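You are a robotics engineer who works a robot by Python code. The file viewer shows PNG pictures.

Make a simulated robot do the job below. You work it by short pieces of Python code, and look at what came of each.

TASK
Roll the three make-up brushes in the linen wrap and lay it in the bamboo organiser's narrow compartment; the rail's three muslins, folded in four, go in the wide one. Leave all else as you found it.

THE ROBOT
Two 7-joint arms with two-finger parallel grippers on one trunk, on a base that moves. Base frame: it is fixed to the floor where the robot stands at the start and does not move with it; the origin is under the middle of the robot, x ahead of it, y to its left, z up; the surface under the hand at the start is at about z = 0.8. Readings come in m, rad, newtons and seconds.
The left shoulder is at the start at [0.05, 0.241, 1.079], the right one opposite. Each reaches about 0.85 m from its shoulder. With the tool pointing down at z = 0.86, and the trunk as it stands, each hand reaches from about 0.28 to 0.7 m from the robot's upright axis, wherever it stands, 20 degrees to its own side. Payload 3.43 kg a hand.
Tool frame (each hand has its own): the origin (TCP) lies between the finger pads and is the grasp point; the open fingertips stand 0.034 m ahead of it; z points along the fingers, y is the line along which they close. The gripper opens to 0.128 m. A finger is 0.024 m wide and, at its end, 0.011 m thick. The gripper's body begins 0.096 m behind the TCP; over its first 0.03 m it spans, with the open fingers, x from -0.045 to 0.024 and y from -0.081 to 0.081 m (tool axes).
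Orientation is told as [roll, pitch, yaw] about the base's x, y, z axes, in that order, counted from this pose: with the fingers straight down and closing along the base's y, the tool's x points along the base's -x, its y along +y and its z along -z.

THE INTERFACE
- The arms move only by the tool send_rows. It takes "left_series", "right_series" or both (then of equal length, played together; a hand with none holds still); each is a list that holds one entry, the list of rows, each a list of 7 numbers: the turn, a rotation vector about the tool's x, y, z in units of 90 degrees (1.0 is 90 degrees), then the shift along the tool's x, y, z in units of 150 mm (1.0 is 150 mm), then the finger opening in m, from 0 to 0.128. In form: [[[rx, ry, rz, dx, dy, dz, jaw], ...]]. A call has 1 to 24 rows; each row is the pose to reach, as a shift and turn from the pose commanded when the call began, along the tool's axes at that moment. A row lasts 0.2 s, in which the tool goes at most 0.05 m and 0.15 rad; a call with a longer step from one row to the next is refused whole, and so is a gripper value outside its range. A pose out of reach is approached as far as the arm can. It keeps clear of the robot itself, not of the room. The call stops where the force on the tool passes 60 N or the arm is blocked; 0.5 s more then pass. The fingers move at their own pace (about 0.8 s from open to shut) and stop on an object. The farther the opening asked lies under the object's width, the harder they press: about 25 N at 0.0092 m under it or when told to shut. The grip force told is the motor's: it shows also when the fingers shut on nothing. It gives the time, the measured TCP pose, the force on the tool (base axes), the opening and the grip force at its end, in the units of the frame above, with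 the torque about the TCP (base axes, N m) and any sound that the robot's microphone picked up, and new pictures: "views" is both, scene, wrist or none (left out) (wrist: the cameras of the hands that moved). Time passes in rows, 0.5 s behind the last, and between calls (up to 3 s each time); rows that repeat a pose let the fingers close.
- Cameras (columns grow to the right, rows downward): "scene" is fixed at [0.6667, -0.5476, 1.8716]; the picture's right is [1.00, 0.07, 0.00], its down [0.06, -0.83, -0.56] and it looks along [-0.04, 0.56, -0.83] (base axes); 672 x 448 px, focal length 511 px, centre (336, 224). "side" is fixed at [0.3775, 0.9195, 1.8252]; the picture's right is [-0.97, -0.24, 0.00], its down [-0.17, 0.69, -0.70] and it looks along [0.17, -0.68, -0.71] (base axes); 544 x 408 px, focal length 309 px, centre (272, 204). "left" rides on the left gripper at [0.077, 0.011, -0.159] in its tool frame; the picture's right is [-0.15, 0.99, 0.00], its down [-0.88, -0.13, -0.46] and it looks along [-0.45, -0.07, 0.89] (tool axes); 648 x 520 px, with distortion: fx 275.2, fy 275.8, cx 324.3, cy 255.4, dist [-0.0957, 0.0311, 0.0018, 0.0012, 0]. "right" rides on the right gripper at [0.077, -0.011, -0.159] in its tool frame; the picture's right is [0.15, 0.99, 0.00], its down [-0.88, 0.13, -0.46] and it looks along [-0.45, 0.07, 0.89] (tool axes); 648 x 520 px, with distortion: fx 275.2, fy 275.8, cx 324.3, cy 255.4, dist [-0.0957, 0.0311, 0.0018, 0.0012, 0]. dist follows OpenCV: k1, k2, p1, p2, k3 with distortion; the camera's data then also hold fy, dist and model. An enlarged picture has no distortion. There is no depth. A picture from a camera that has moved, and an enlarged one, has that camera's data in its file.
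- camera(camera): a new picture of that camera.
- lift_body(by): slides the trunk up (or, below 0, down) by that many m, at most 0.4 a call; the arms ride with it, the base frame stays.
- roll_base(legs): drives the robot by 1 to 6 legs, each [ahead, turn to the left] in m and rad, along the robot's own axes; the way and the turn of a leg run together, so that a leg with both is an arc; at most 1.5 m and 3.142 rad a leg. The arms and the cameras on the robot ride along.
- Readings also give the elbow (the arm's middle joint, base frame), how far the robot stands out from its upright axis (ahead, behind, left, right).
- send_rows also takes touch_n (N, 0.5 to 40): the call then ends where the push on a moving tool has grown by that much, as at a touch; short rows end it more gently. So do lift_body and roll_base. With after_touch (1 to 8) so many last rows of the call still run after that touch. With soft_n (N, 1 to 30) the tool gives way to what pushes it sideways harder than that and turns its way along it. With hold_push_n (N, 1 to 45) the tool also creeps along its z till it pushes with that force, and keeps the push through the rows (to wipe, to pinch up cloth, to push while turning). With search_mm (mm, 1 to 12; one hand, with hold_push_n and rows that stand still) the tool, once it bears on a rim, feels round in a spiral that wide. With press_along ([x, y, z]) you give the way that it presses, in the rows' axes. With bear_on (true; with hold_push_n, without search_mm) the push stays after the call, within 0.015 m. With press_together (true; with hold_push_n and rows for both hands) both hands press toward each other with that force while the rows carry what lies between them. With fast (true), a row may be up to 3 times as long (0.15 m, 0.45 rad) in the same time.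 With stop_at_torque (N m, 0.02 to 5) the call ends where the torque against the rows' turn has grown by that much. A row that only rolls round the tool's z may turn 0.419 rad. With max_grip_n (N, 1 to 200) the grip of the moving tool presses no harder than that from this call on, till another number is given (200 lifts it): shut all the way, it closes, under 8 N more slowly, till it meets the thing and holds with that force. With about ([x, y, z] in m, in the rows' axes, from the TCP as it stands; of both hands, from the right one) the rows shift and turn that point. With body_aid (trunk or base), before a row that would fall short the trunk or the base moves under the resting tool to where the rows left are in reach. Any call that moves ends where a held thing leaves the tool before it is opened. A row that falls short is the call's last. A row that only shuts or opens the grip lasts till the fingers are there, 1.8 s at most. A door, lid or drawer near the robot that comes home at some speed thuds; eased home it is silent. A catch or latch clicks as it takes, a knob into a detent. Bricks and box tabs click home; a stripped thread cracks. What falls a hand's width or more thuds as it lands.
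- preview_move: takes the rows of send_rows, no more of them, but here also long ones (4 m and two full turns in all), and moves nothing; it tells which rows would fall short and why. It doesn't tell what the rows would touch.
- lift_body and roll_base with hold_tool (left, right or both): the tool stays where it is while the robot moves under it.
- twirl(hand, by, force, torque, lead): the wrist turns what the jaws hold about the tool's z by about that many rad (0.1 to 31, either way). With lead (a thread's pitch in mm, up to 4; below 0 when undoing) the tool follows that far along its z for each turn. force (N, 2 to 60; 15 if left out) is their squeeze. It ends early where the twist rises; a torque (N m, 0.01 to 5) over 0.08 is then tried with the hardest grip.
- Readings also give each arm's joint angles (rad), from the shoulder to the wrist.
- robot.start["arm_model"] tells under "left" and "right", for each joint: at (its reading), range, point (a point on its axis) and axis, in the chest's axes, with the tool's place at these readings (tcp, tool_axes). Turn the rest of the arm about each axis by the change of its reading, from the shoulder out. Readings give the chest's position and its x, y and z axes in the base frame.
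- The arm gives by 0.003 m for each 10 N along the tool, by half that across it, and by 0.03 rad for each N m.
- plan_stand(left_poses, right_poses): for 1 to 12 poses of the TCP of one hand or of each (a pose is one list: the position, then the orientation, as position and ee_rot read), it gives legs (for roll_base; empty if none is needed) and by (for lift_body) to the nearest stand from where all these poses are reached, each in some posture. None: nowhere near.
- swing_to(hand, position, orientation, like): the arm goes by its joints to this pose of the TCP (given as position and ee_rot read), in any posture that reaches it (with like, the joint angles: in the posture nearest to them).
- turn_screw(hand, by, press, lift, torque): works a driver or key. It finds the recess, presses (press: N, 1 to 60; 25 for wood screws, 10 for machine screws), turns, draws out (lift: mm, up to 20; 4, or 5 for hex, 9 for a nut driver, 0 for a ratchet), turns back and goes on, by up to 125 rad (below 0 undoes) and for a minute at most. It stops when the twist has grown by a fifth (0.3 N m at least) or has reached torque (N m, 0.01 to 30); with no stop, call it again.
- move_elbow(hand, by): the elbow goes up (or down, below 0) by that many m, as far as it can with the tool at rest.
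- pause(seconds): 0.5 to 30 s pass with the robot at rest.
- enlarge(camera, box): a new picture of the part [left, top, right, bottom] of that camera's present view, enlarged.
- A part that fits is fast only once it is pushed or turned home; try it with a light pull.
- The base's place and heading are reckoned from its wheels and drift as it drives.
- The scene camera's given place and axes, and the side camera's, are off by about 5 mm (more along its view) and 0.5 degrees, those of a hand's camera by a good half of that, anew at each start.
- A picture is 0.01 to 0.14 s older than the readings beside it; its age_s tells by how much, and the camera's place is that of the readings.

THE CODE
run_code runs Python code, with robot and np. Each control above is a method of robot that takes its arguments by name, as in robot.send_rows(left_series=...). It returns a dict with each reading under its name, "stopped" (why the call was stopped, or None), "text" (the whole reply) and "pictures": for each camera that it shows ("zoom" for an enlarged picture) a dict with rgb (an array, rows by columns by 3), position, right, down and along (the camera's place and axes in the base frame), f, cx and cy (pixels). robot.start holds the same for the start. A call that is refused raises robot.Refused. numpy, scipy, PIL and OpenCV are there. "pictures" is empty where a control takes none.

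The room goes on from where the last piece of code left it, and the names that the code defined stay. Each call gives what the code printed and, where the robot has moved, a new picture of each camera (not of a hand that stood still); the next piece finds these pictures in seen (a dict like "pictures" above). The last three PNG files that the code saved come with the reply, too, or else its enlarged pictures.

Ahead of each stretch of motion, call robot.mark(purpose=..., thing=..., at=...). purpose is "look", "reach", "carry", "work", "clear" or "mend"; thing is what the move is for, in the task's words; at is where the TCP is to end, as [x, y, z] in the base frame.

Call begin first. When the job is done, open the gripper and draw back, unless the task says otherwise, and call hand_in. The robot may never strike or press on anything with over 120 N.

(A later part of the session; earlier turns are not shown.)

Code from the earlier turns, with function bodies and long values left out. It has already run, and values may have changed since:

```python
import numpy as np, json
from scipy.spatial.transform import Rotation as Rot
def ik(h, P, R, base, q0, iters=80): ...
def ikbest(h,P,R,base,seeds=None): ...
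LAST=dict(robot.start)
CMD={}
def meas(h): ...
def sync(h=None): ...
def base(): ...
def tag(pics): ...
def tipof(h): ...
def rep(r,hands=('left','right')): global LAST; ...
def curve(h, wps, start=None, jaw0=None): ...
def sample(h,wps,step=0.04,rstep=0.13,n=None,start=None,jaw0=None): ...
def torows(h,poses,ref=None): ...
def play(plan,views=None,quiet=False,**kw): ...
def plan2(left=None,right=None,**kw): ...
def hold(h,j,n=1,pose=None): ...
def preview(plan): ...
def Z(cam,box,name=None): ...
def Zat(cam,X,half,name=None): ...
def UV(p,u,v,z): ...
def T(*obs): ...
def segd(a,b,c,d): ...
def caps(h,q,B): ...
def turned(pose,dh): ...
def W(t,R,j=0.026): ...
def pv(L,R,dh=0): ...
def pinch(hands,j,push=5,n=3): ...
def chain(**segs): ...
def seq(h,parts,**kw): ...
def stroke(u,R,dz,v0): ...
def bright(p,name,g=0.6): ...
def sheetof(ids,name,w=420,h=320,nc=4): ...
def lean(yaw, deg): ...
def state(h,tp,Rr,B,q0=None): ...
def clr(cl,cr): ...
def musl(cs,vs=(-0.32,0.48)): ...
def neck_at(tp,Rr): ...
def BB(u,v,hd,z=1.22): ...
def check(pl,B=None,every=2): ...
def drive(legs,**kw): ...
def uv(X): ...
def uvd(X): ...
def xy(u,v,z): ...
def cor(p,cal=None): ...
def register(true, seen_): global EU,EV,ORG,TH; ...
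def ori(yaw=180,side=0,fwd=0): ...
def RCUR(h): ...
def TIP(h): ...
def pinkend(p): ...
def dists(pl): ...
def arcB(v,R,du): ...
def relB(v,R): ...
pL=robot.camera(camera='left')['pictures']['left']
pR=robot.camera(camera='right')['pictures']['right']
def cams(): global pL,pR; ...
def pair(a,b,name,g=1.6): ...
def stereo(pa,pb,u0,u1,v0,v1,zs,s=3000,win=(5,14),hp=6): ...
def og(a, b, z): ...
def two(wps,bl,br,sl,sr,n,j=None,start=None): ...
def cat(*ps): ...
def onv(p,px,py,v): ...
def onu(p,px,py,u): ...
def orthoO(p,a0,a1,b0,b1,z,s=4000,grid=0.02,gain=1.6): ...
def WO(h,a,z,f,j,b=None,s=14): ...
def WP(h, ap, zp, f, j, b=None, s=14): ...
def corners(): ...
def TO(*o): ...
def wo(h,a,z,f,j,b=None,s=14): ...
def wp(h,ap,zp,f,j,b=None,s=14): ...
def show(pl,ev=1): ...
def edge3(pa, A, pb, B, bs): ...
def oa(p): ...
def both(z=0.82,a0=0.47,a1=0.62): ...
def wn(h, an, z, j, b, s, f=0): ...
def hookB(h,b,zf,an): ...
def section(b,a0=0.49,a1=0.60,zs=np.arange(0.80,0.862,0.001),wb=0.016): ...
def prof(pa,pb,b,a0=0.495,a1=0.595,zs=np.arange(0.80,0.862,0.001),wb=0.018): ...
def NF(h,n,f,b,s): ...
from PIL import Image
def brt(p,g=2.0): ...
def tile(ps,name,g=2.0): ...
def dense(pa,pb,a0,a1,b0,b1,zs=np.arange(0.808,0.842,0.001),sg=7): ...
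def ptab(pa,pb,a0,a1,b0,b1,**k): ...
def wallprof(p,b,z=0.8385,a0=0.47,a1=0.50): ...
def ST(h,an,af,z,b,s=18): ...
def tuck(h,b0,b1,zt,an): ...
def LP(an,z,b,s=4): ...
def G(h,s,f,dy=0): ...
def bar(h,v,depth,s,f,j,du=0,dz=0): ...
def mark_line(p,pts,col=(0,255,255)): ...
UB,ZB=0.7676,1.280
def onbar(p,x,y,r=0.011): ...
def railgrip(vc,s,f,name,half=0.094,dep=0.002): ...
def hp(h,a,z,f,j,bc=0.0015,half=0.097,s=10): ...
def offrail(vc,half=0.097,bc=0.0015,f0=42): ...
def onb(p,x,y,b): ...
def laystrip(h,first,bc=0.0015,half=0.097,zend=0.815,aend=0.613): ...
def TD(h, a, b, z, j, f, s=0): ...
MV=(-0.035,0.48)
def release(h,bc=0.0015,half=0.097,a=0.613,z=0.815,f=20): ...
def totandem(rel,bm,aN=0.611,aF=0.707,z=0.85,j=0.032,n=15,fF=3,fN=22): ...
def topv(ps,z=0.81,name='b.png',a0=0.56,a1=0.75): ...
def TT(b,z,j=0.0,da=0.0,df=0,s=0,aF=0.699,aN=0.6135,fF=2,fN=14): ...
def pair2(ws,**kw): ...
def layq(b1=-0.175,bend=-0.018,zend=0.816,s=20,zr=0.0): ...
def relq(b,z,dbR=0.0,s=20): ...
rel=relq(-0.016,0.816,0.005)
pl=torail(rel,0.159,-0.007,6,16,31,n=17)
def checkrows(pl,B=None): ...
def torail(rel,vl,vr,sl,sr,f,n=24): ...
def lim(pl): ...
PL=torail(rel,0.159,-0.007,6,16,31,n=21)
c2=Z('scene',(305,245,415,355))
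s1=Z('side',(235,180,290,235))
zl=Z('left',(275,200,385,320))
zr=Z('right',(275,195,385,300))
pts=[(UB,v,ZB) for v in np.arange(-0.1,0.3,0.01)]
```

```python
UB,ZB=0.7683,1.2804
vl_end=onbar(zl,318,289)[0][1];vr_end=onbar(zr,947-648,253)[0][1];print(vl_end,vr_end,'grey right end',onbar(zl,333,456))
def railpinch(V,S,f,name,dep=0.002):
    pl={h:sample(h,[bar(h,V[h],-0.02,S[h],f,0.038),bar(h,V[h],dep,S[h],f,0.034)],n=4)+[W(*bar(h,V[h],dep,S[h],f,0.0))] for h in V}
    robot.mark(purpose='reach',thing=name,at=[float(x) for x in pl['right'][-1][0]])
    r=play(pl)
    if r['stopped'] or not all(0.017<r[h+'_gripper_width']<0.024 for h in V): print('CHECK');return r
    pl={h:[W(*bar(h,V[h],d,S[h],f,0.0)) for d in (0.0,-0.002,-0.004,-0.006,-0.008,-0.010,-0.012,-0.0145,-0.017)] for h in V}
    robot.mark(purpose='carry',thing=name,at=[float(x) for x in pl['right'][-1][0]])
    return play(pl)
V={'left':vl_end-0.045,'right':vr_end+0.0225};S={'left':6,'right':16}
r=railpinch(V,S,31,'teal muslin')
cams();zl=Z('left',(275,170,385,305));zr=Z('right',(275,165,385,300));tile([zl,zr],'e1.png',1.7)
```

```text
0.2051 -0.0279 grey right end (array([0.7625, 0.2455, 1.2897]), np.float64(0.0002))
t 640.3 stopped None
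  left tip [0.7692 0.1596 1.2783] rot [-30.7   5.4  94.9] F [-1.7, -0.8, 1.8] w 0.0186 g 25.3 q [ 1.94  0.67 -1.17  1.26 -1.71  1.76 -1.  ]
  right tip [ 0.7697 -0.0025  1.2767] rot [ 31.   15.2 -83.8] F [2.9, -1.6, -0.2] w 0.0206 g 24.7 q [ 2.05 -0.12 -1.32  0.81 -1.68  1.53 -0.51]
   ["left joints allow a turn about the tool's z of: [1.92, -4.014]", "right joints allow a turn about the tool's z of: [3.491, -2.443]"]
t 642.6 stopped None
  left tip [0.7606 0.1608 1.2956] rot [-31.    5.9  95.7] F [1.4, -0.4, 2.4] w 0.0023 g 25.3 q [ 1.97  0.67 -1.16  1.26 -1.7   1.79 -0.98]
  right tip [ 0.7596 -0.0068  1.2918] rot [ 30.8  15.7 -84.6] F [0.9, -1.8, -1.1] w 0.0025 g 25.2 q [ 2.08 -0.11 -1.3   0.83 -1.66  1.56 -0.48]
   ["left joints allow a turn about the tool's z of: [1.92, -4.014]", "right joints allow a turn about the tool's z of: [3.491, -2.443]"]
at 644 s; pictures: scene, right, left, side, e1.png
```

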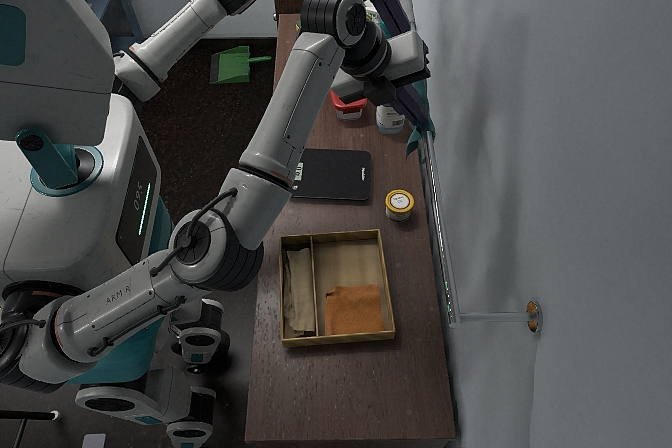

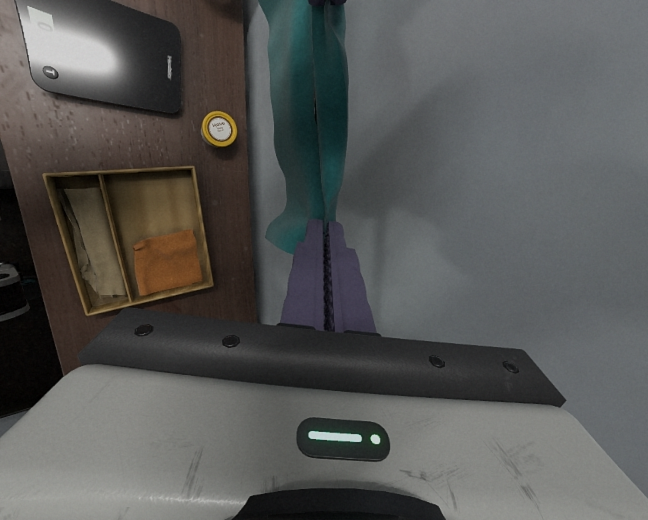

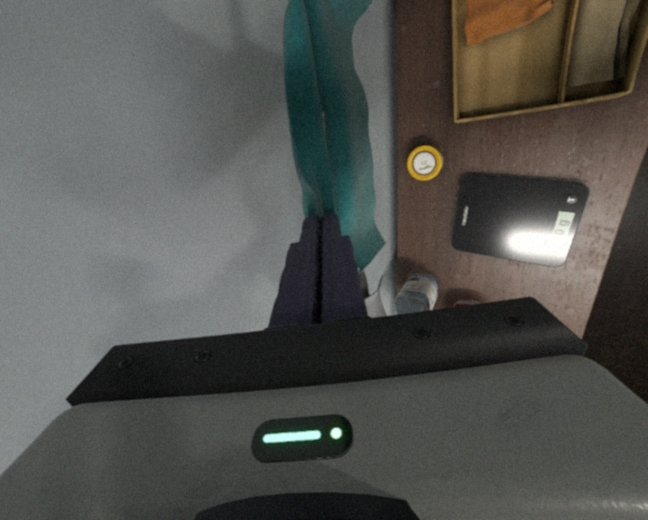

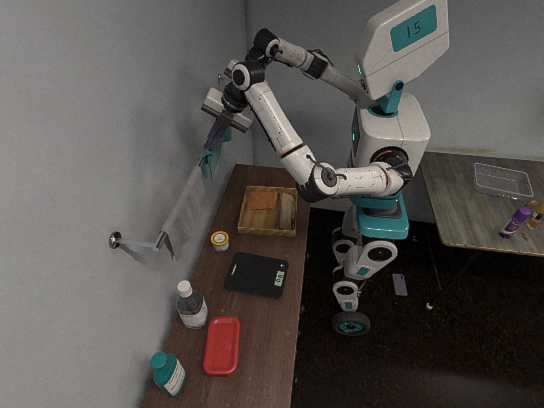

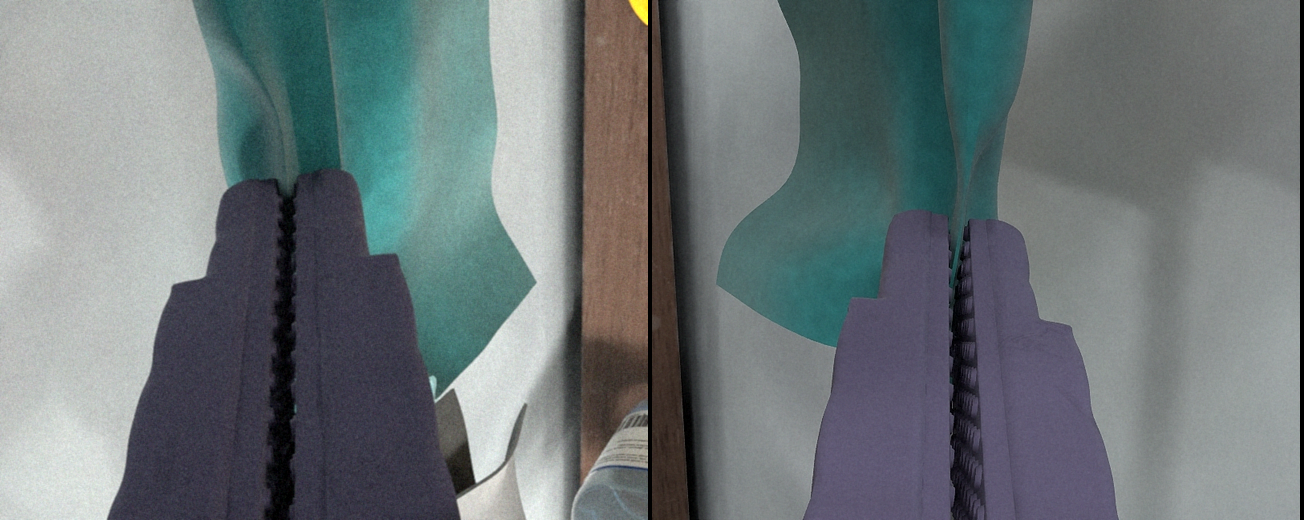

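```python
zl=Z('left',(275,20,375,215));zr=Z('right',(270,0,370,215));tile([zl,zr],'e1.png',2.2)
zl2=Z('left',(345,255,405,320));s2=Z('side',(180,120,240,200));tile([zl2,s2],'e2.png',1.6)
```

```text
at 644 s; pictures: e1.png, e2.png
```

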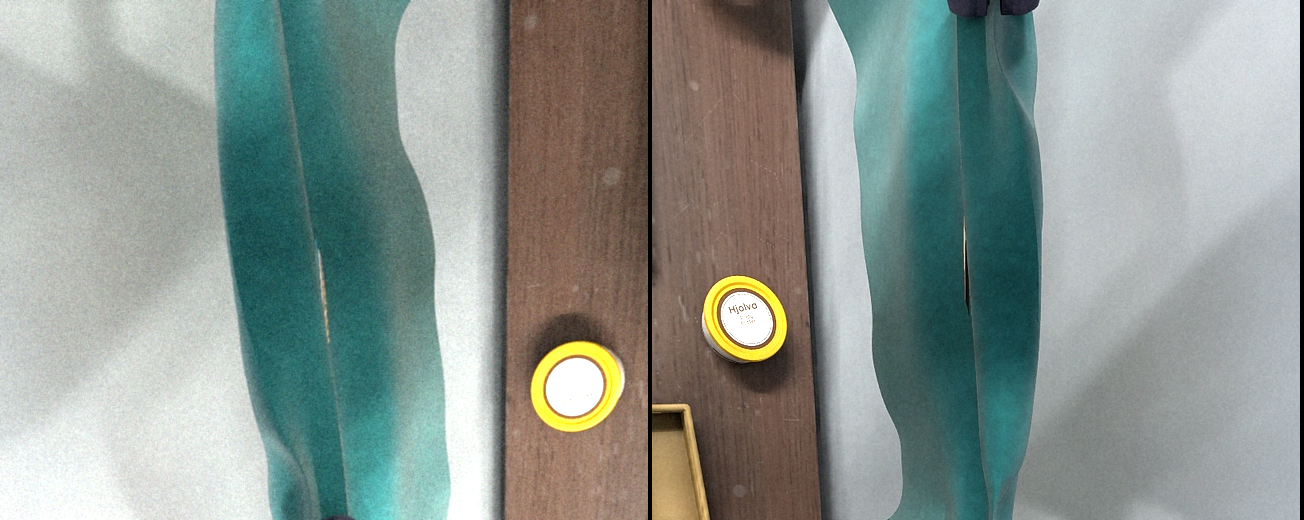

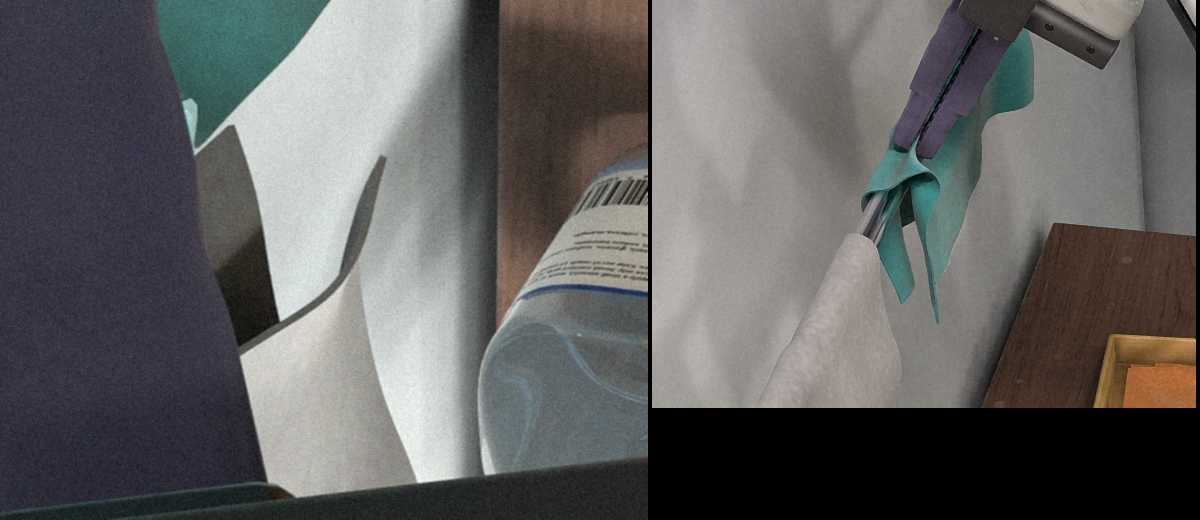

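```python
MV=(0.24,0.48)
def hp2(h,a,z,f,j,B,S): return wo(h,a,z,f,j,B[h],S[h])
sep=0.1676;BT={'left':0.105,'right':0.105-sep}
def offrail2(V0,B,S,f0):
    o={}
    for h in V0:
        v=V0[h];vt=og(0.70,B[h],0)[1];s=S[h]
        o[h]=[((0.740,v,1.326),G(h,s,f0+3),0.0),((0.703,v,1.374),G(h,s,42),0.0),((0.670,v*0.9+vt*0.1,1.358),G(h,s,42),0.0),((0.665,v*0.6+vt*0.4,1.24),G(h,s,36,2),0.0),((0.69,v*0.15+vt*0.85,1.07),G(h,s,28,4),0.0),hp2(h,0.745,0.965,24,0.0,B,S),hp2(h,0.764,0.945,24,0.0,B,S)]
    return o
o=offrail2({'left':0.1608,'right':-0.0068},BT,S,31);PL=plan2(o['left'],o['right'],step=0.028);checkrows(PL);lim(PL)
print(np.round([np.linalg.norm(a[0]+0.034*a[1][:,2]-b[0]-0.034*b[1][:,2]) for a,b in zip(PL['left'],PL['right'])],3))
r=play({h:p[:3] for h,p in PL.items()});cams();zl=Z('left',(275,20,375,215));zr=Z('right',(270,0,370,215));tile([zl,zr],'e1.png',2.2)
```

```text
0:25/66/235 1:22/72/236 2:19/85/241 3:16/100/247 4:16/109/255 5:17/114/263 6:18/113/268 7:18/117/274 8:19/123/280 9:20/129/287 10:22/135/295 11:23/129/302 12:24/125/310 13:24/125/316 14:25/127/318 15:26/128/320 16:27/128/321 17:27/127/321 18:27/127/319 19:27/126/317 20:28/127/314 21:28/125/309 22:28/123/307
max rot 0.064 step 0.027
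[0.169 0.168 0.168 0.168 0.168 0.168 0.168 0.168 0.168 0.168 0.168 0.168
 0.168 0.168 0.168 0.168 0.168 0.168 0.168 0.168 0.168 0.168 0.168]
t 645.5 stopped None
  left tip [0.7246 0.1605 1.3556] rot [-37.4   5.9  95.4] F [0.6, 1.2, 0.7] w 0.0023 g 25.5 q [ 2.09  0.73 -1.15  1.36 -1.66  1.82 -0.92]
  right tip [ 0.7235 -0.0045  1.353 ] rot [ 37.5  15.7 -84.6] F [2.7, -1.0, -1.8] w 0.0025 g 24.9 q [ 2.2  -0.09 -1.28  0.94 -1.68  1.61 -0.36]
   ["left joints allow a turn about the tool's z of: [2.094, -3.84]", "right joints allow a turn about the tool's z of: [3.316, -2.618]"]
at 646 s; pictures: scene, right, left, side, e1.png
```

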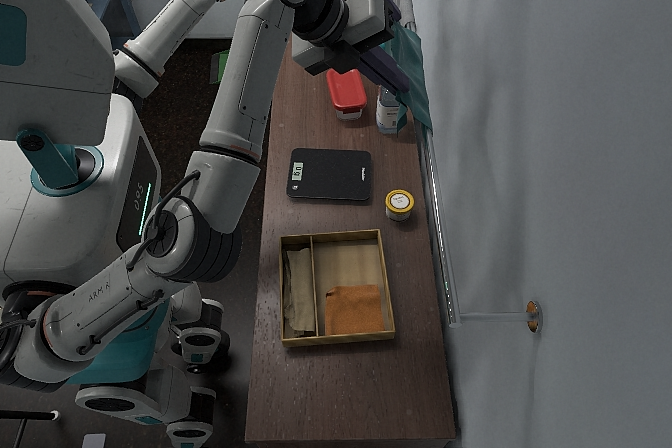

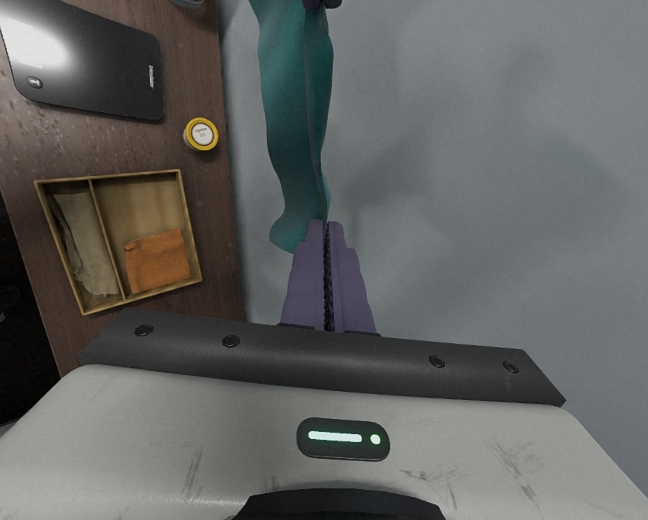

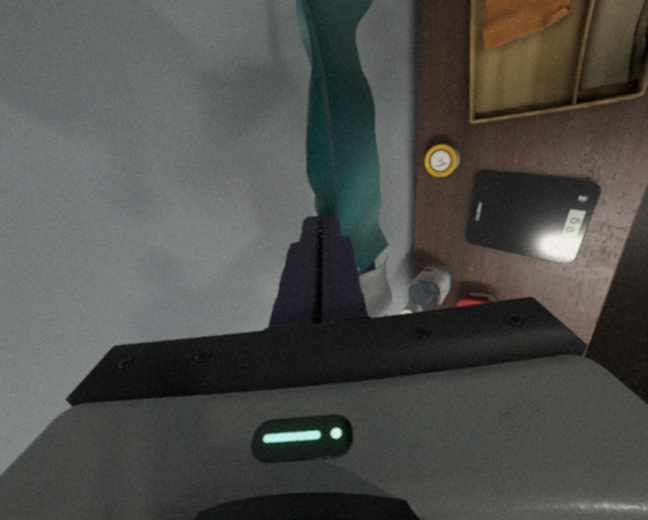

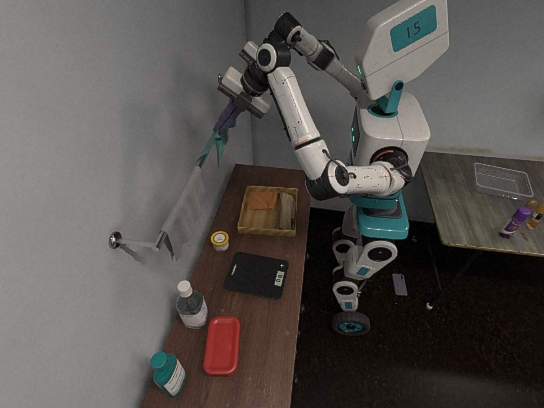

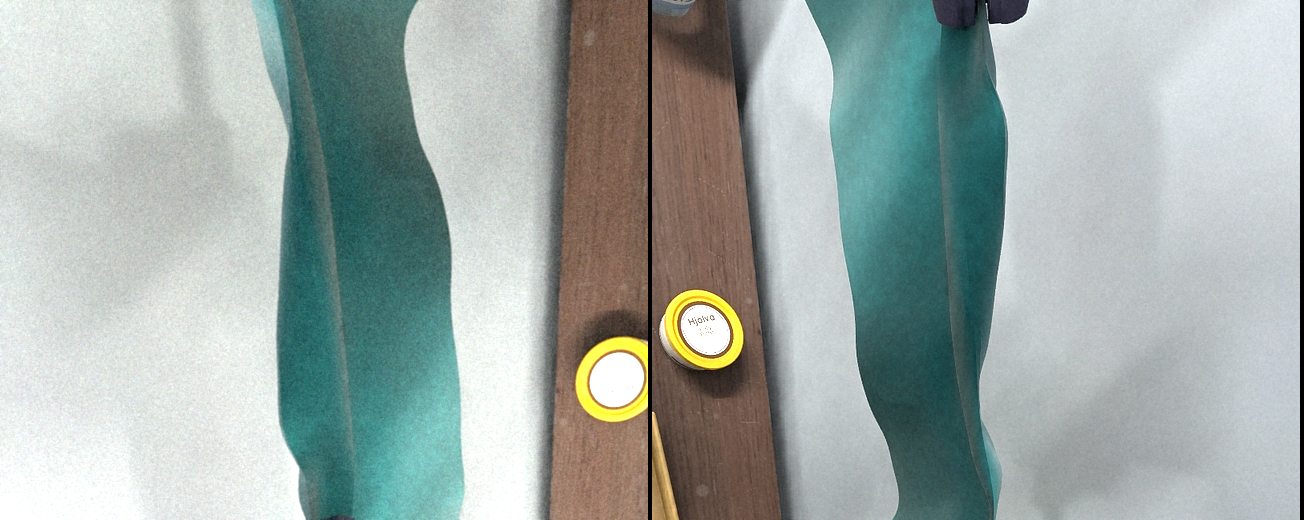

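```python
robot.mark(purpose='carry',thing='teal muslin',at=[float(x) for x in PL['right'][-1][0]])
r=play({h:p[3:] for h,p in PL.items()});cams()
c1=Z('scene',(350,190,440,335));s1=Z('side',(205,175,275,250));tile([c1,s1],'e1.png',1.8)
```

```text
t 650.6 stopped None
  left tip [0.7544 0.0521 0.9451] rot [-23.1   7.9  99.6] F [1.1, -0.3, 0.4] w 0.0023 g 24.6 q [ 1.44  0.68 -1.49  1.66 -1.96  1.26 -0.48]
  right tip [ 0.7675 -0.1152  0.9435] rot [ 25.1  13.7 -80.8] F [1.2, 0.1, -1.0] w 0.0025 g 25.6 q [ 1.49  0.38 -1.59  1.51 -1.95  1.12 -0.35]
   ["left joints allow a turn about the tool's z of: [2.618, -4.014]", "right joints allow a turn about the tool's z of: [4.014, -2.618]"]
at 652 s; pictures: scene, right, left, side, e1.png
```

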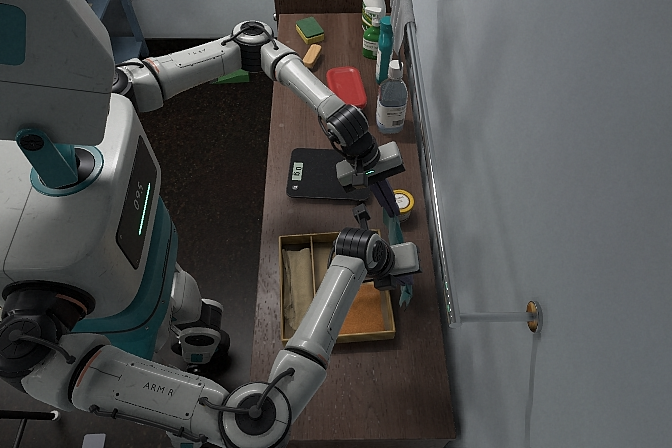

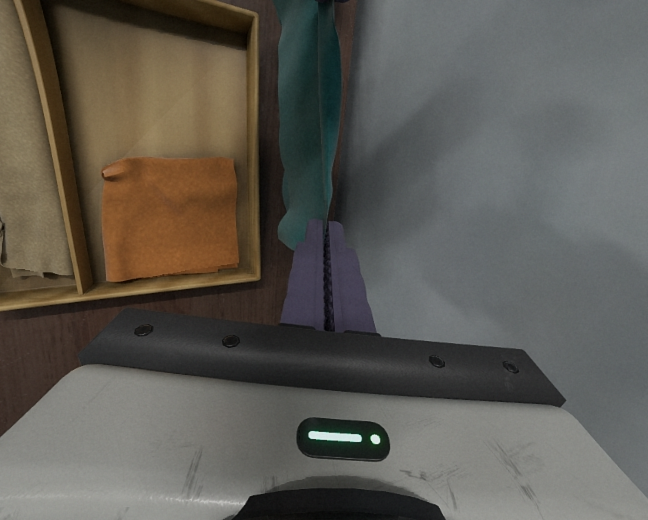

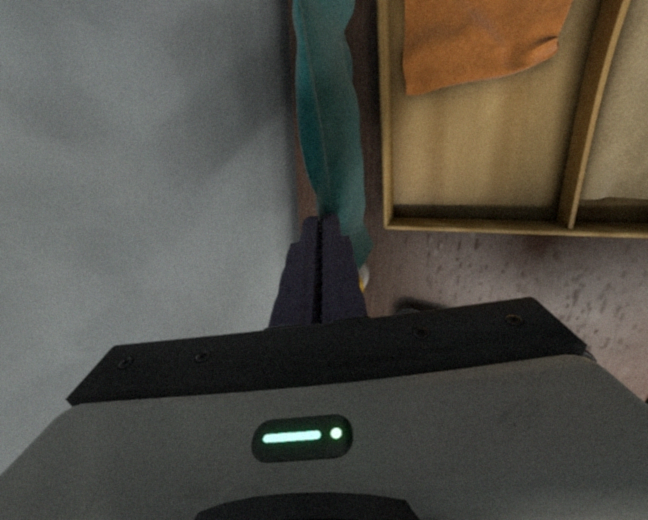

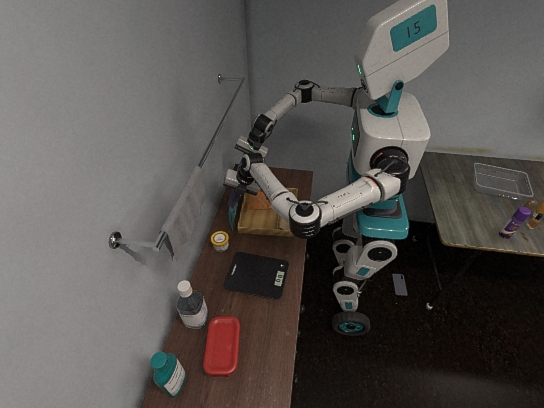

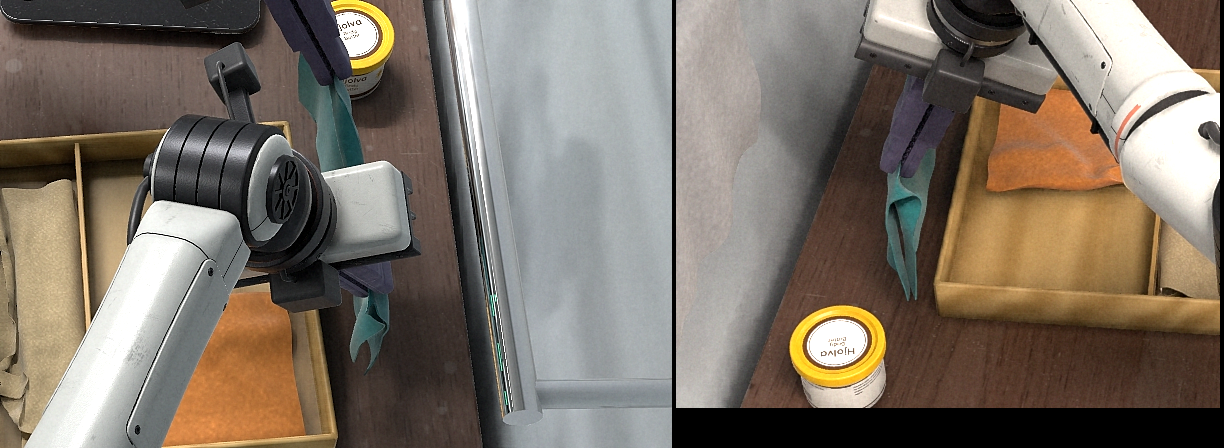

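```python
def lay2(B,S,ZE,aend=0.613):
    o={}
    for h in B:
        ze=ZE[h];k=ze-0.815
        o[h]=[hp2(h,a,z,f,0.0,B,S) for a,z,f in [(0.755,0.928,24),(0.722,0.912+k*0.3,24),(0.685,0.880+k*0.6,23),(0.648,0.845+k*0.9,22),(aend+0.012,ze+0.007,20.5),(aend,ze,20)]]
    return o
ZE={'left':0.816,'right':0.828}
o=lay2(BT,S,ZE);pl=plan2(o['left'],o['right'],step=0.016);checkrows(pl)
robot.mark(purpose='carry',thing='teal muslin',at=[float(x) for x in pl['right'][-1][0]])
r=play(pl);cams();topv((pL,pR),0.812)
```

```text
0:28/127/309 1:28/134/312 2:28/143/317 3:28/152/322 4:28/160/328 5:29/168/334 6:29/176/340 7:29/184/347 8:30/193/354 9:30/202/361 10:30/210/368 11:31/218/376 12:31/228/384 13:31/232/387
t 654.9 stopped None
  left tip [0.6042 0.0399 0.817 ] rot [-19.2   7.6 100. ] F [1.3, -1.5, 1.9] w 0.0023 g 25.2 q [ 1.19  0.82 -1.66  2.07 -2.31  1.2  -0.09]
  right tip [ 0.6164 -0.1269  0.8264] rot [ 21.   14.1 -80.6] F [1.6, -1.3, -0.6] w 0.0025 g 25.5 q [ 1.28  0.52 -1.75  1.95 -2.31  1.11  0.05]
   ["left joints allow a turn about the tool's z of: [3.491, -3.84]", "right joints allow a turn about the tool's z of: [3.84, -3.84]"]
at 655 s; pictures: scene, right, left, side, b.png
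```

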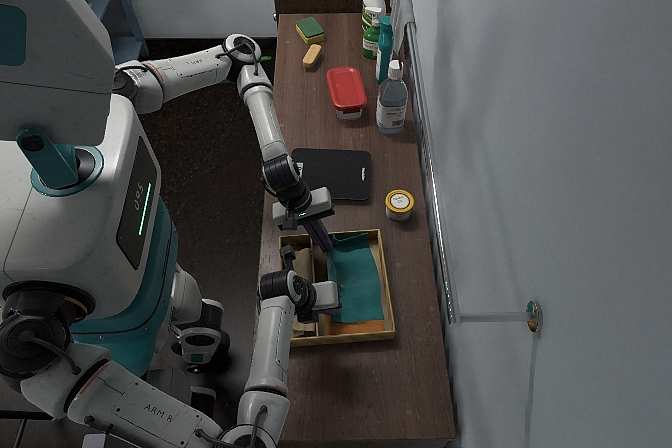

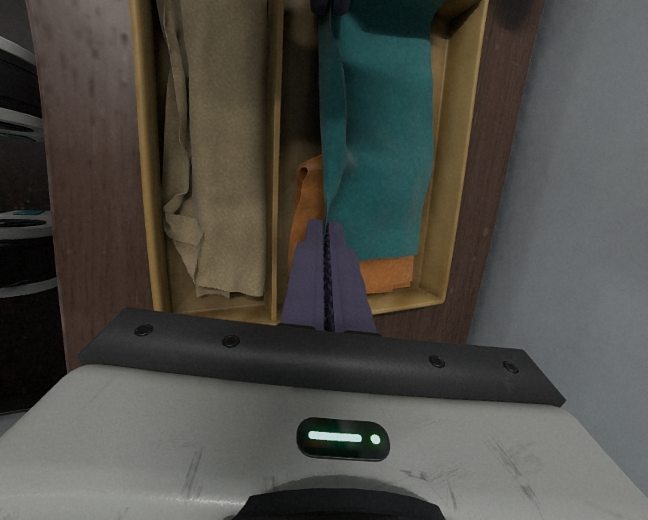

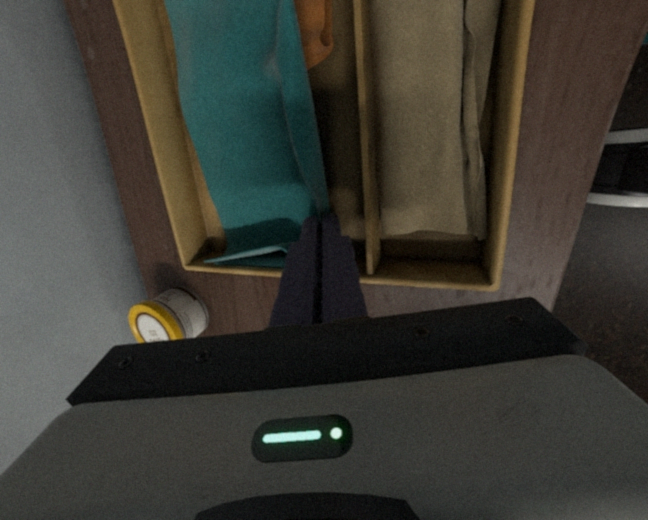

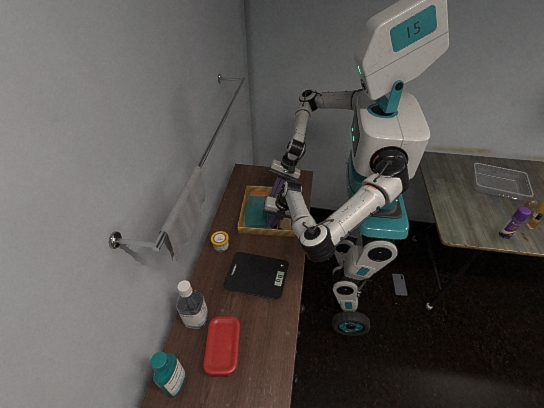

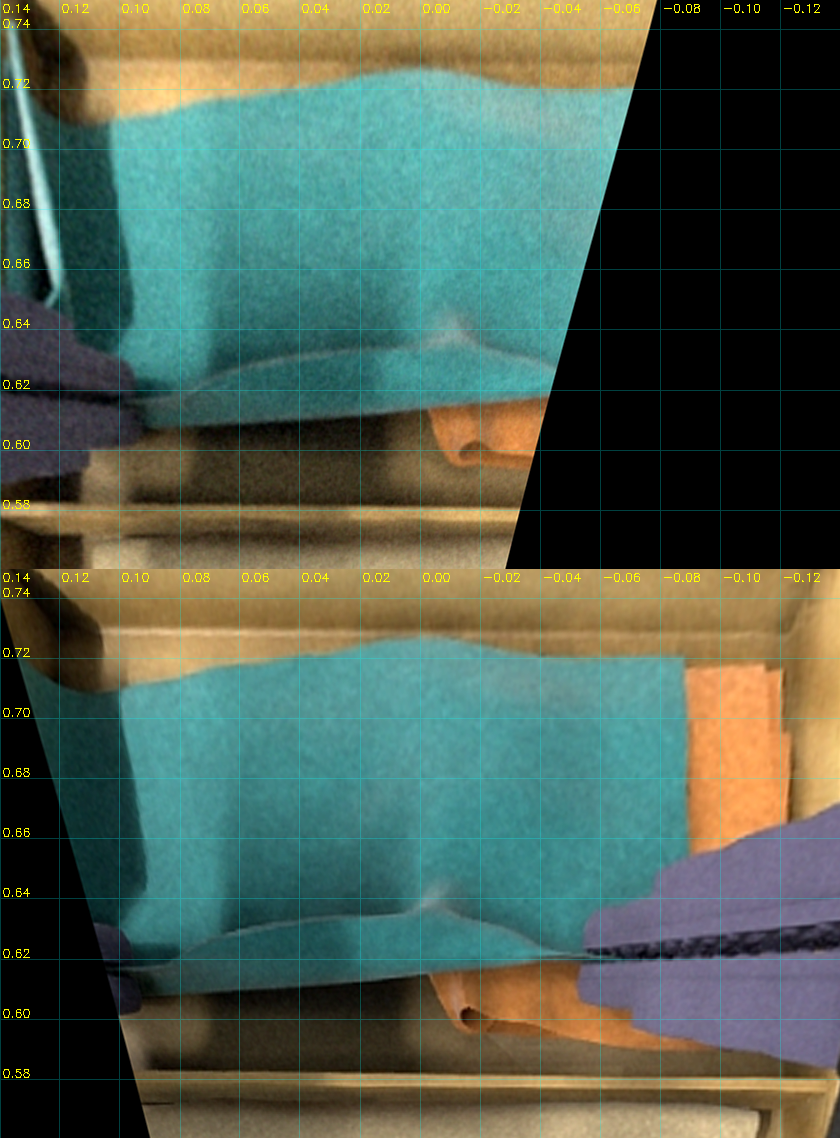

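```python
def release2(h,B,S,ZE,a=0.613,f=20):
    z=ZE[h]
    return [W(*hp2(h,a+da,z+dz,f,j,B,S)) for da,dz,j in ((0,0.001,0.013),(0,0.003,0.014),(-0.003,0.008,0.014),(-0.008,0.013,0.014),(-0.012,0.020,0.014),(-0.018,0.030,0.016))]
def totandem2(rel,bm,aN=0.620,aF=0.705,z=0.85,j=0.034,n=15,fF=0,fN=13):
    pl={}
    wl=[(og(0.63,0.112,0.872),ori(112,10,14),0.022),(og(0.69,bm+0.055,0.872),ori(152,6,3),0.03),TD('left',aF,bm,z,j,fF)]
    wr=[(og(0.592,-0.075,0.875),ori(-68,-14,21),0.022),(og(0.595,bm-0.06,0.872),ori(-28,-6,21),0.03),TD('right',aN,bm,z,j,fN)]
    for h,w in (('left',wl),('right',wr)):
        pl[h]=rel[h]+sample(h,w,n=n,start=rel[h][-1][:2],jaw0=rel[h][-1][2])
    return pl
pl=totandem2({h:release2(h,BT,S,ZE) for h in BT},0.030);checkrows(pl);lim(pl);preview(pl)
```

```text
0:31/231/387 1:31/231/386 2:31/232/386 3:31/234/388 4:31/235/388 5:31/238/389 6:44/225/395 7:73/206/403 8:106/187/411 9:119/173/408 10:113/162/396 11:97/151/382 12:70/140/368 13:47/132/355 14:33/126/343 15:23/126/331 16:16/129/319 17:20/134/306 18:10/141/293 19:-6/149/281 20:-15/153/276
max rot 0.121 step 0.018
every row is in reach
at 655 s; pictures: scene, side
```

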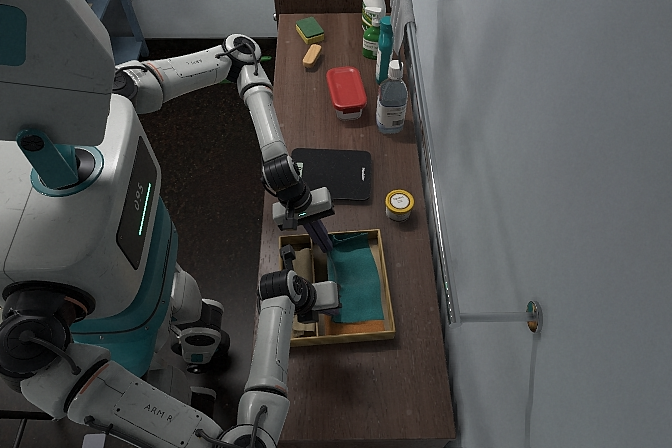

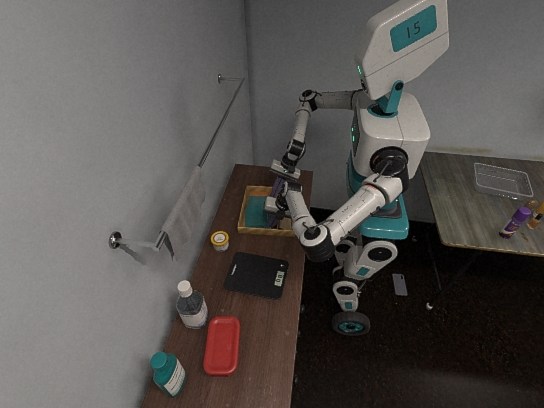

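```python
robot.mark(purpose='reach',thing='teal muslin',at=[float(x) for x in pl['right'][-1][0]])
r=play(pl);cams();c2=Z('scene',(305,220,405,345));zr=Z('right',(130,150,500,330));tile([c2,zr],'e1.png',1.8);topv((pL,pR,c2),0.812)
```

```text
t 664.6 stopped None
  left tip [ 0.7015 -0.0269  0.8502] rot [   0.    -0.1 -169.8] F [1.2, 0.1, 0.3] w 0.0323 g 0.1 q [ 1.31  0.27 -1.47  1.2  -1.82  1.51  0.98]
  right tip [ 0.6167 -0.0342  0.8481] rot [ -0.4 -12.9   9.7] F [1.6, -0.6, 0.1] w 0.0346 g 0.1 q [ 1.56 -0.04 -1.91  1.48 -1.79  1.23 -1.59]
   ["left joints allow a turn about the tool's z of: [4.014, -2.094]", "right joints allow a turn about the tool's z of: [5.061, -1.396]"]
at 665 s; pictures: scene, right, left, side, e1.png, b.png
```

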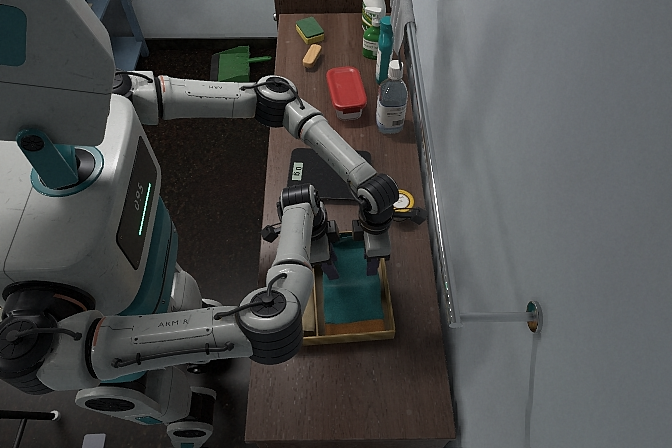

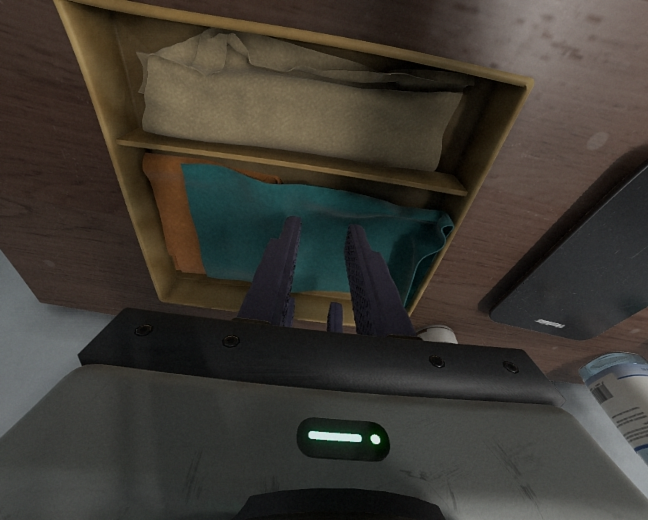

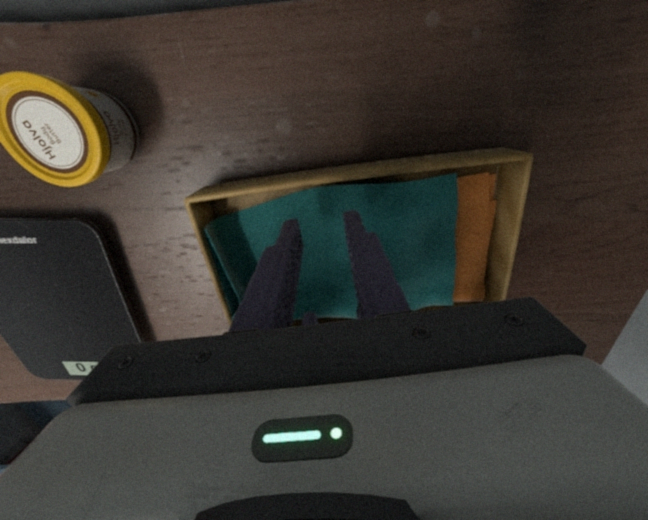

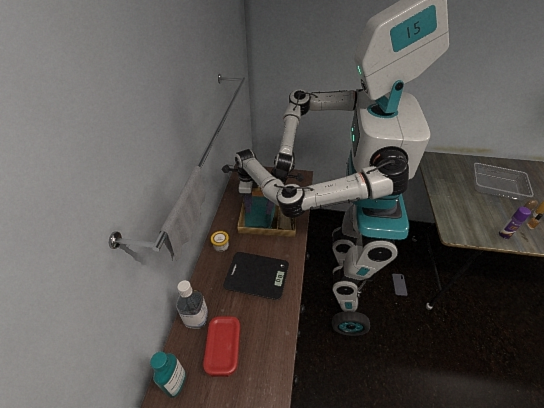

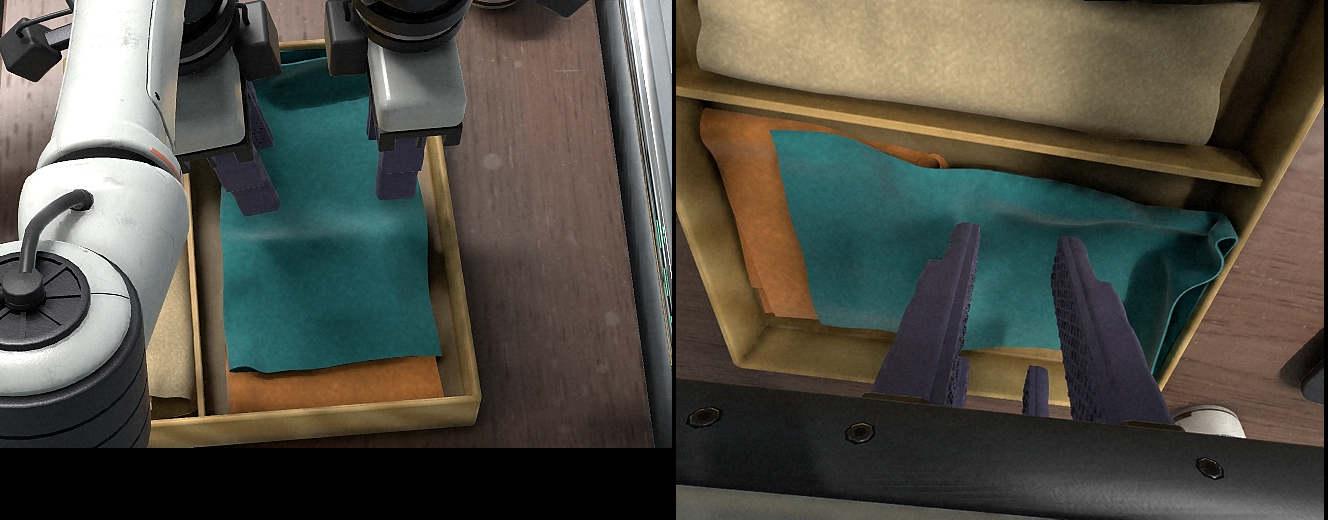

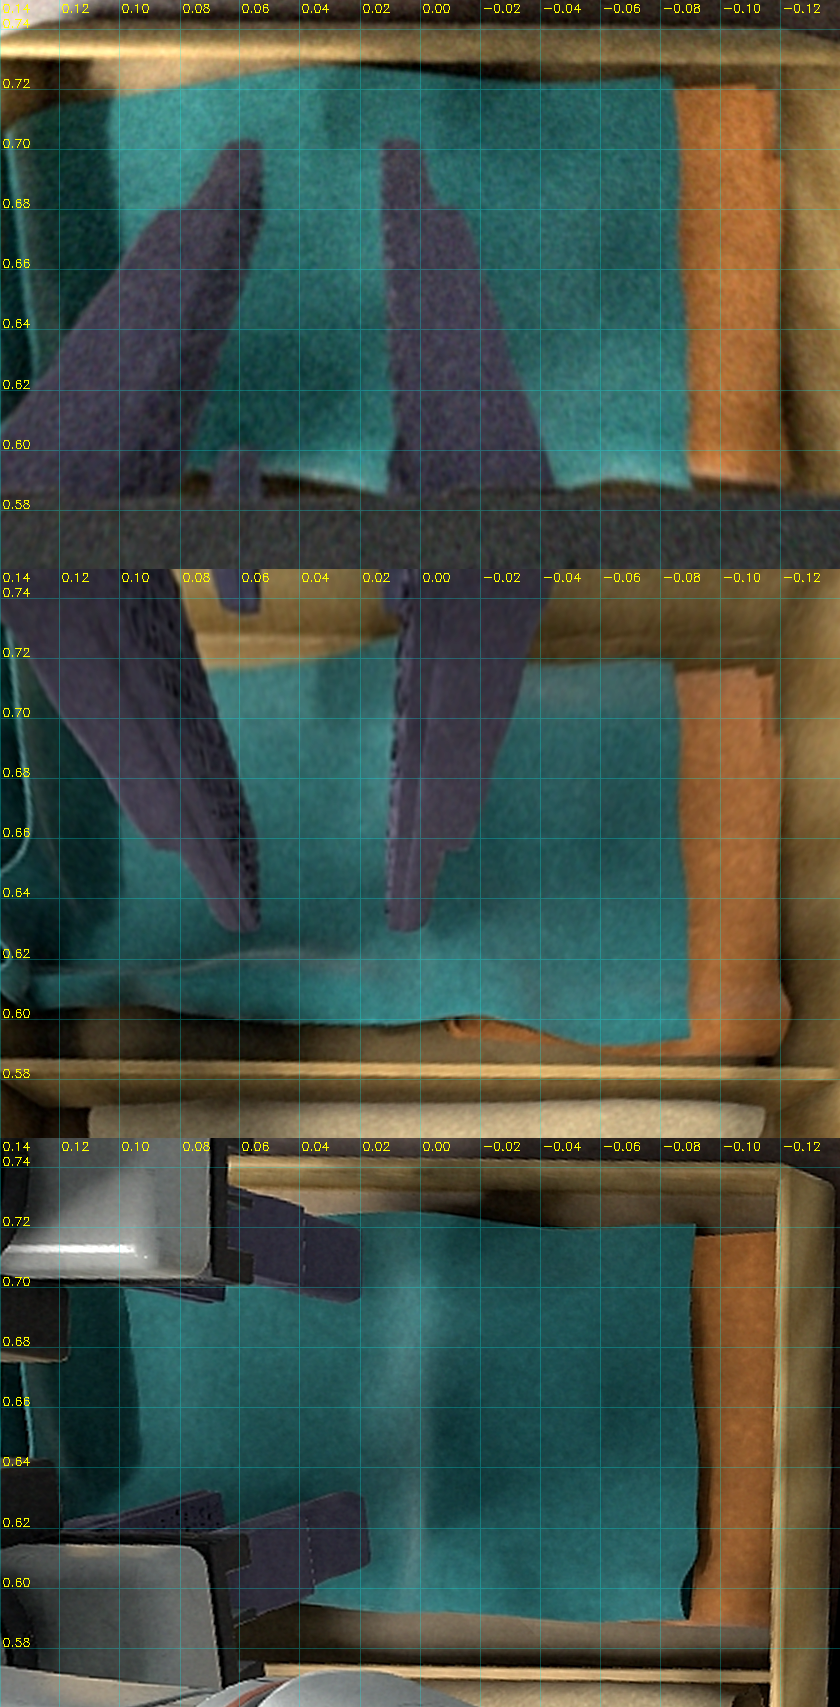

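```python
J=0.031
pl={'left':sample('left',[TD('left',0.706,0.030,0.8125,J,0)],n=4),'right':sample('right',[TD('right',0.618,0.030,0.815,J,12)],n=4)}
checkrows(pl)
robot.mark(purpose='reach',thing='teal muslin',at=[float(x) for x in pl['right'][-1][0]])
r=play(pl);r=pinch(['left','right'],J,push=5,n=3)
for h in ('left','right'):
    P,R=meas(h);print(h,np.round(oa(uv(P+0.034*R[:,2])),4))
cams();c2=Z('scene',(305,220,405,345));zl=Z('left',(180,150,520,330));tile([c2,zl],'e1.png',1.9)
```

```text
0:-15/154/280 1:-15/156/284 2:-15/158/286 3:-15/160/287
t 666.1 stopped None
  left tip [ 0.703  -0.0265  0.8122] rot [   0.    -0.1 -169.8] F [-0.5, -0.3, 1.2] w 0.0323 g 0.1 q [ 1.25  0.24 -1.49  1.13 -1.85  1.44  0.95]
  right tip [ 0.6142 -0.0344  0.8131] rot [ -0.3 -11.8   9.7] F [0.9, -0.5, -1.0] w 0.0314 g 0.0 q [ 1.49 -0.05 -1.94  1.43 -1.82  1.18 -1.61]
   ["left joints allow a turn about the tool's z of: [3.84, -2.094]", "right joints allow a turn about the tool's z of: [2.967, -1.396]"]
t 668.3 stopped None
  left tip [ 0.7027 -0.027   0.8075] rot [   0.     0.  -169.9] F [0.3, 0.0, 7.1] w 0.0 g 18.0 q [ 1.25  0.24 -1.5   1.13 -1.85  1.43  0.95]
  right tip [ 0.6156 -0.0341  0.8089] rot [ -0.4 -12.    9.7] F [1.9, -0.4, 5.1] w 0.0022 g 24.9 q [ 1.48 -0.06 -1.95  1.41 -1.83  1.18 -1.61]
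   ['left_mean force: [0.01, -0.57, 2.06]', 'right_mean force: [1.26, -0.51, 3.94]', "left joints allow a turn about the tool's z of: [3.84, -2.094]", "right joints allow a turn about the tool's z of: [2.967, -1.396]"]
  resync left [-0.0004  0.0003 -0.005 ]
  resync right [ 0.0002  0.0004 -0.0061]
left [0.7057 0.0303 0.8075]
right [0.6182 0.0301 0.8089]
at 668 s; pictures: scene, right, left, side, e1.png
```

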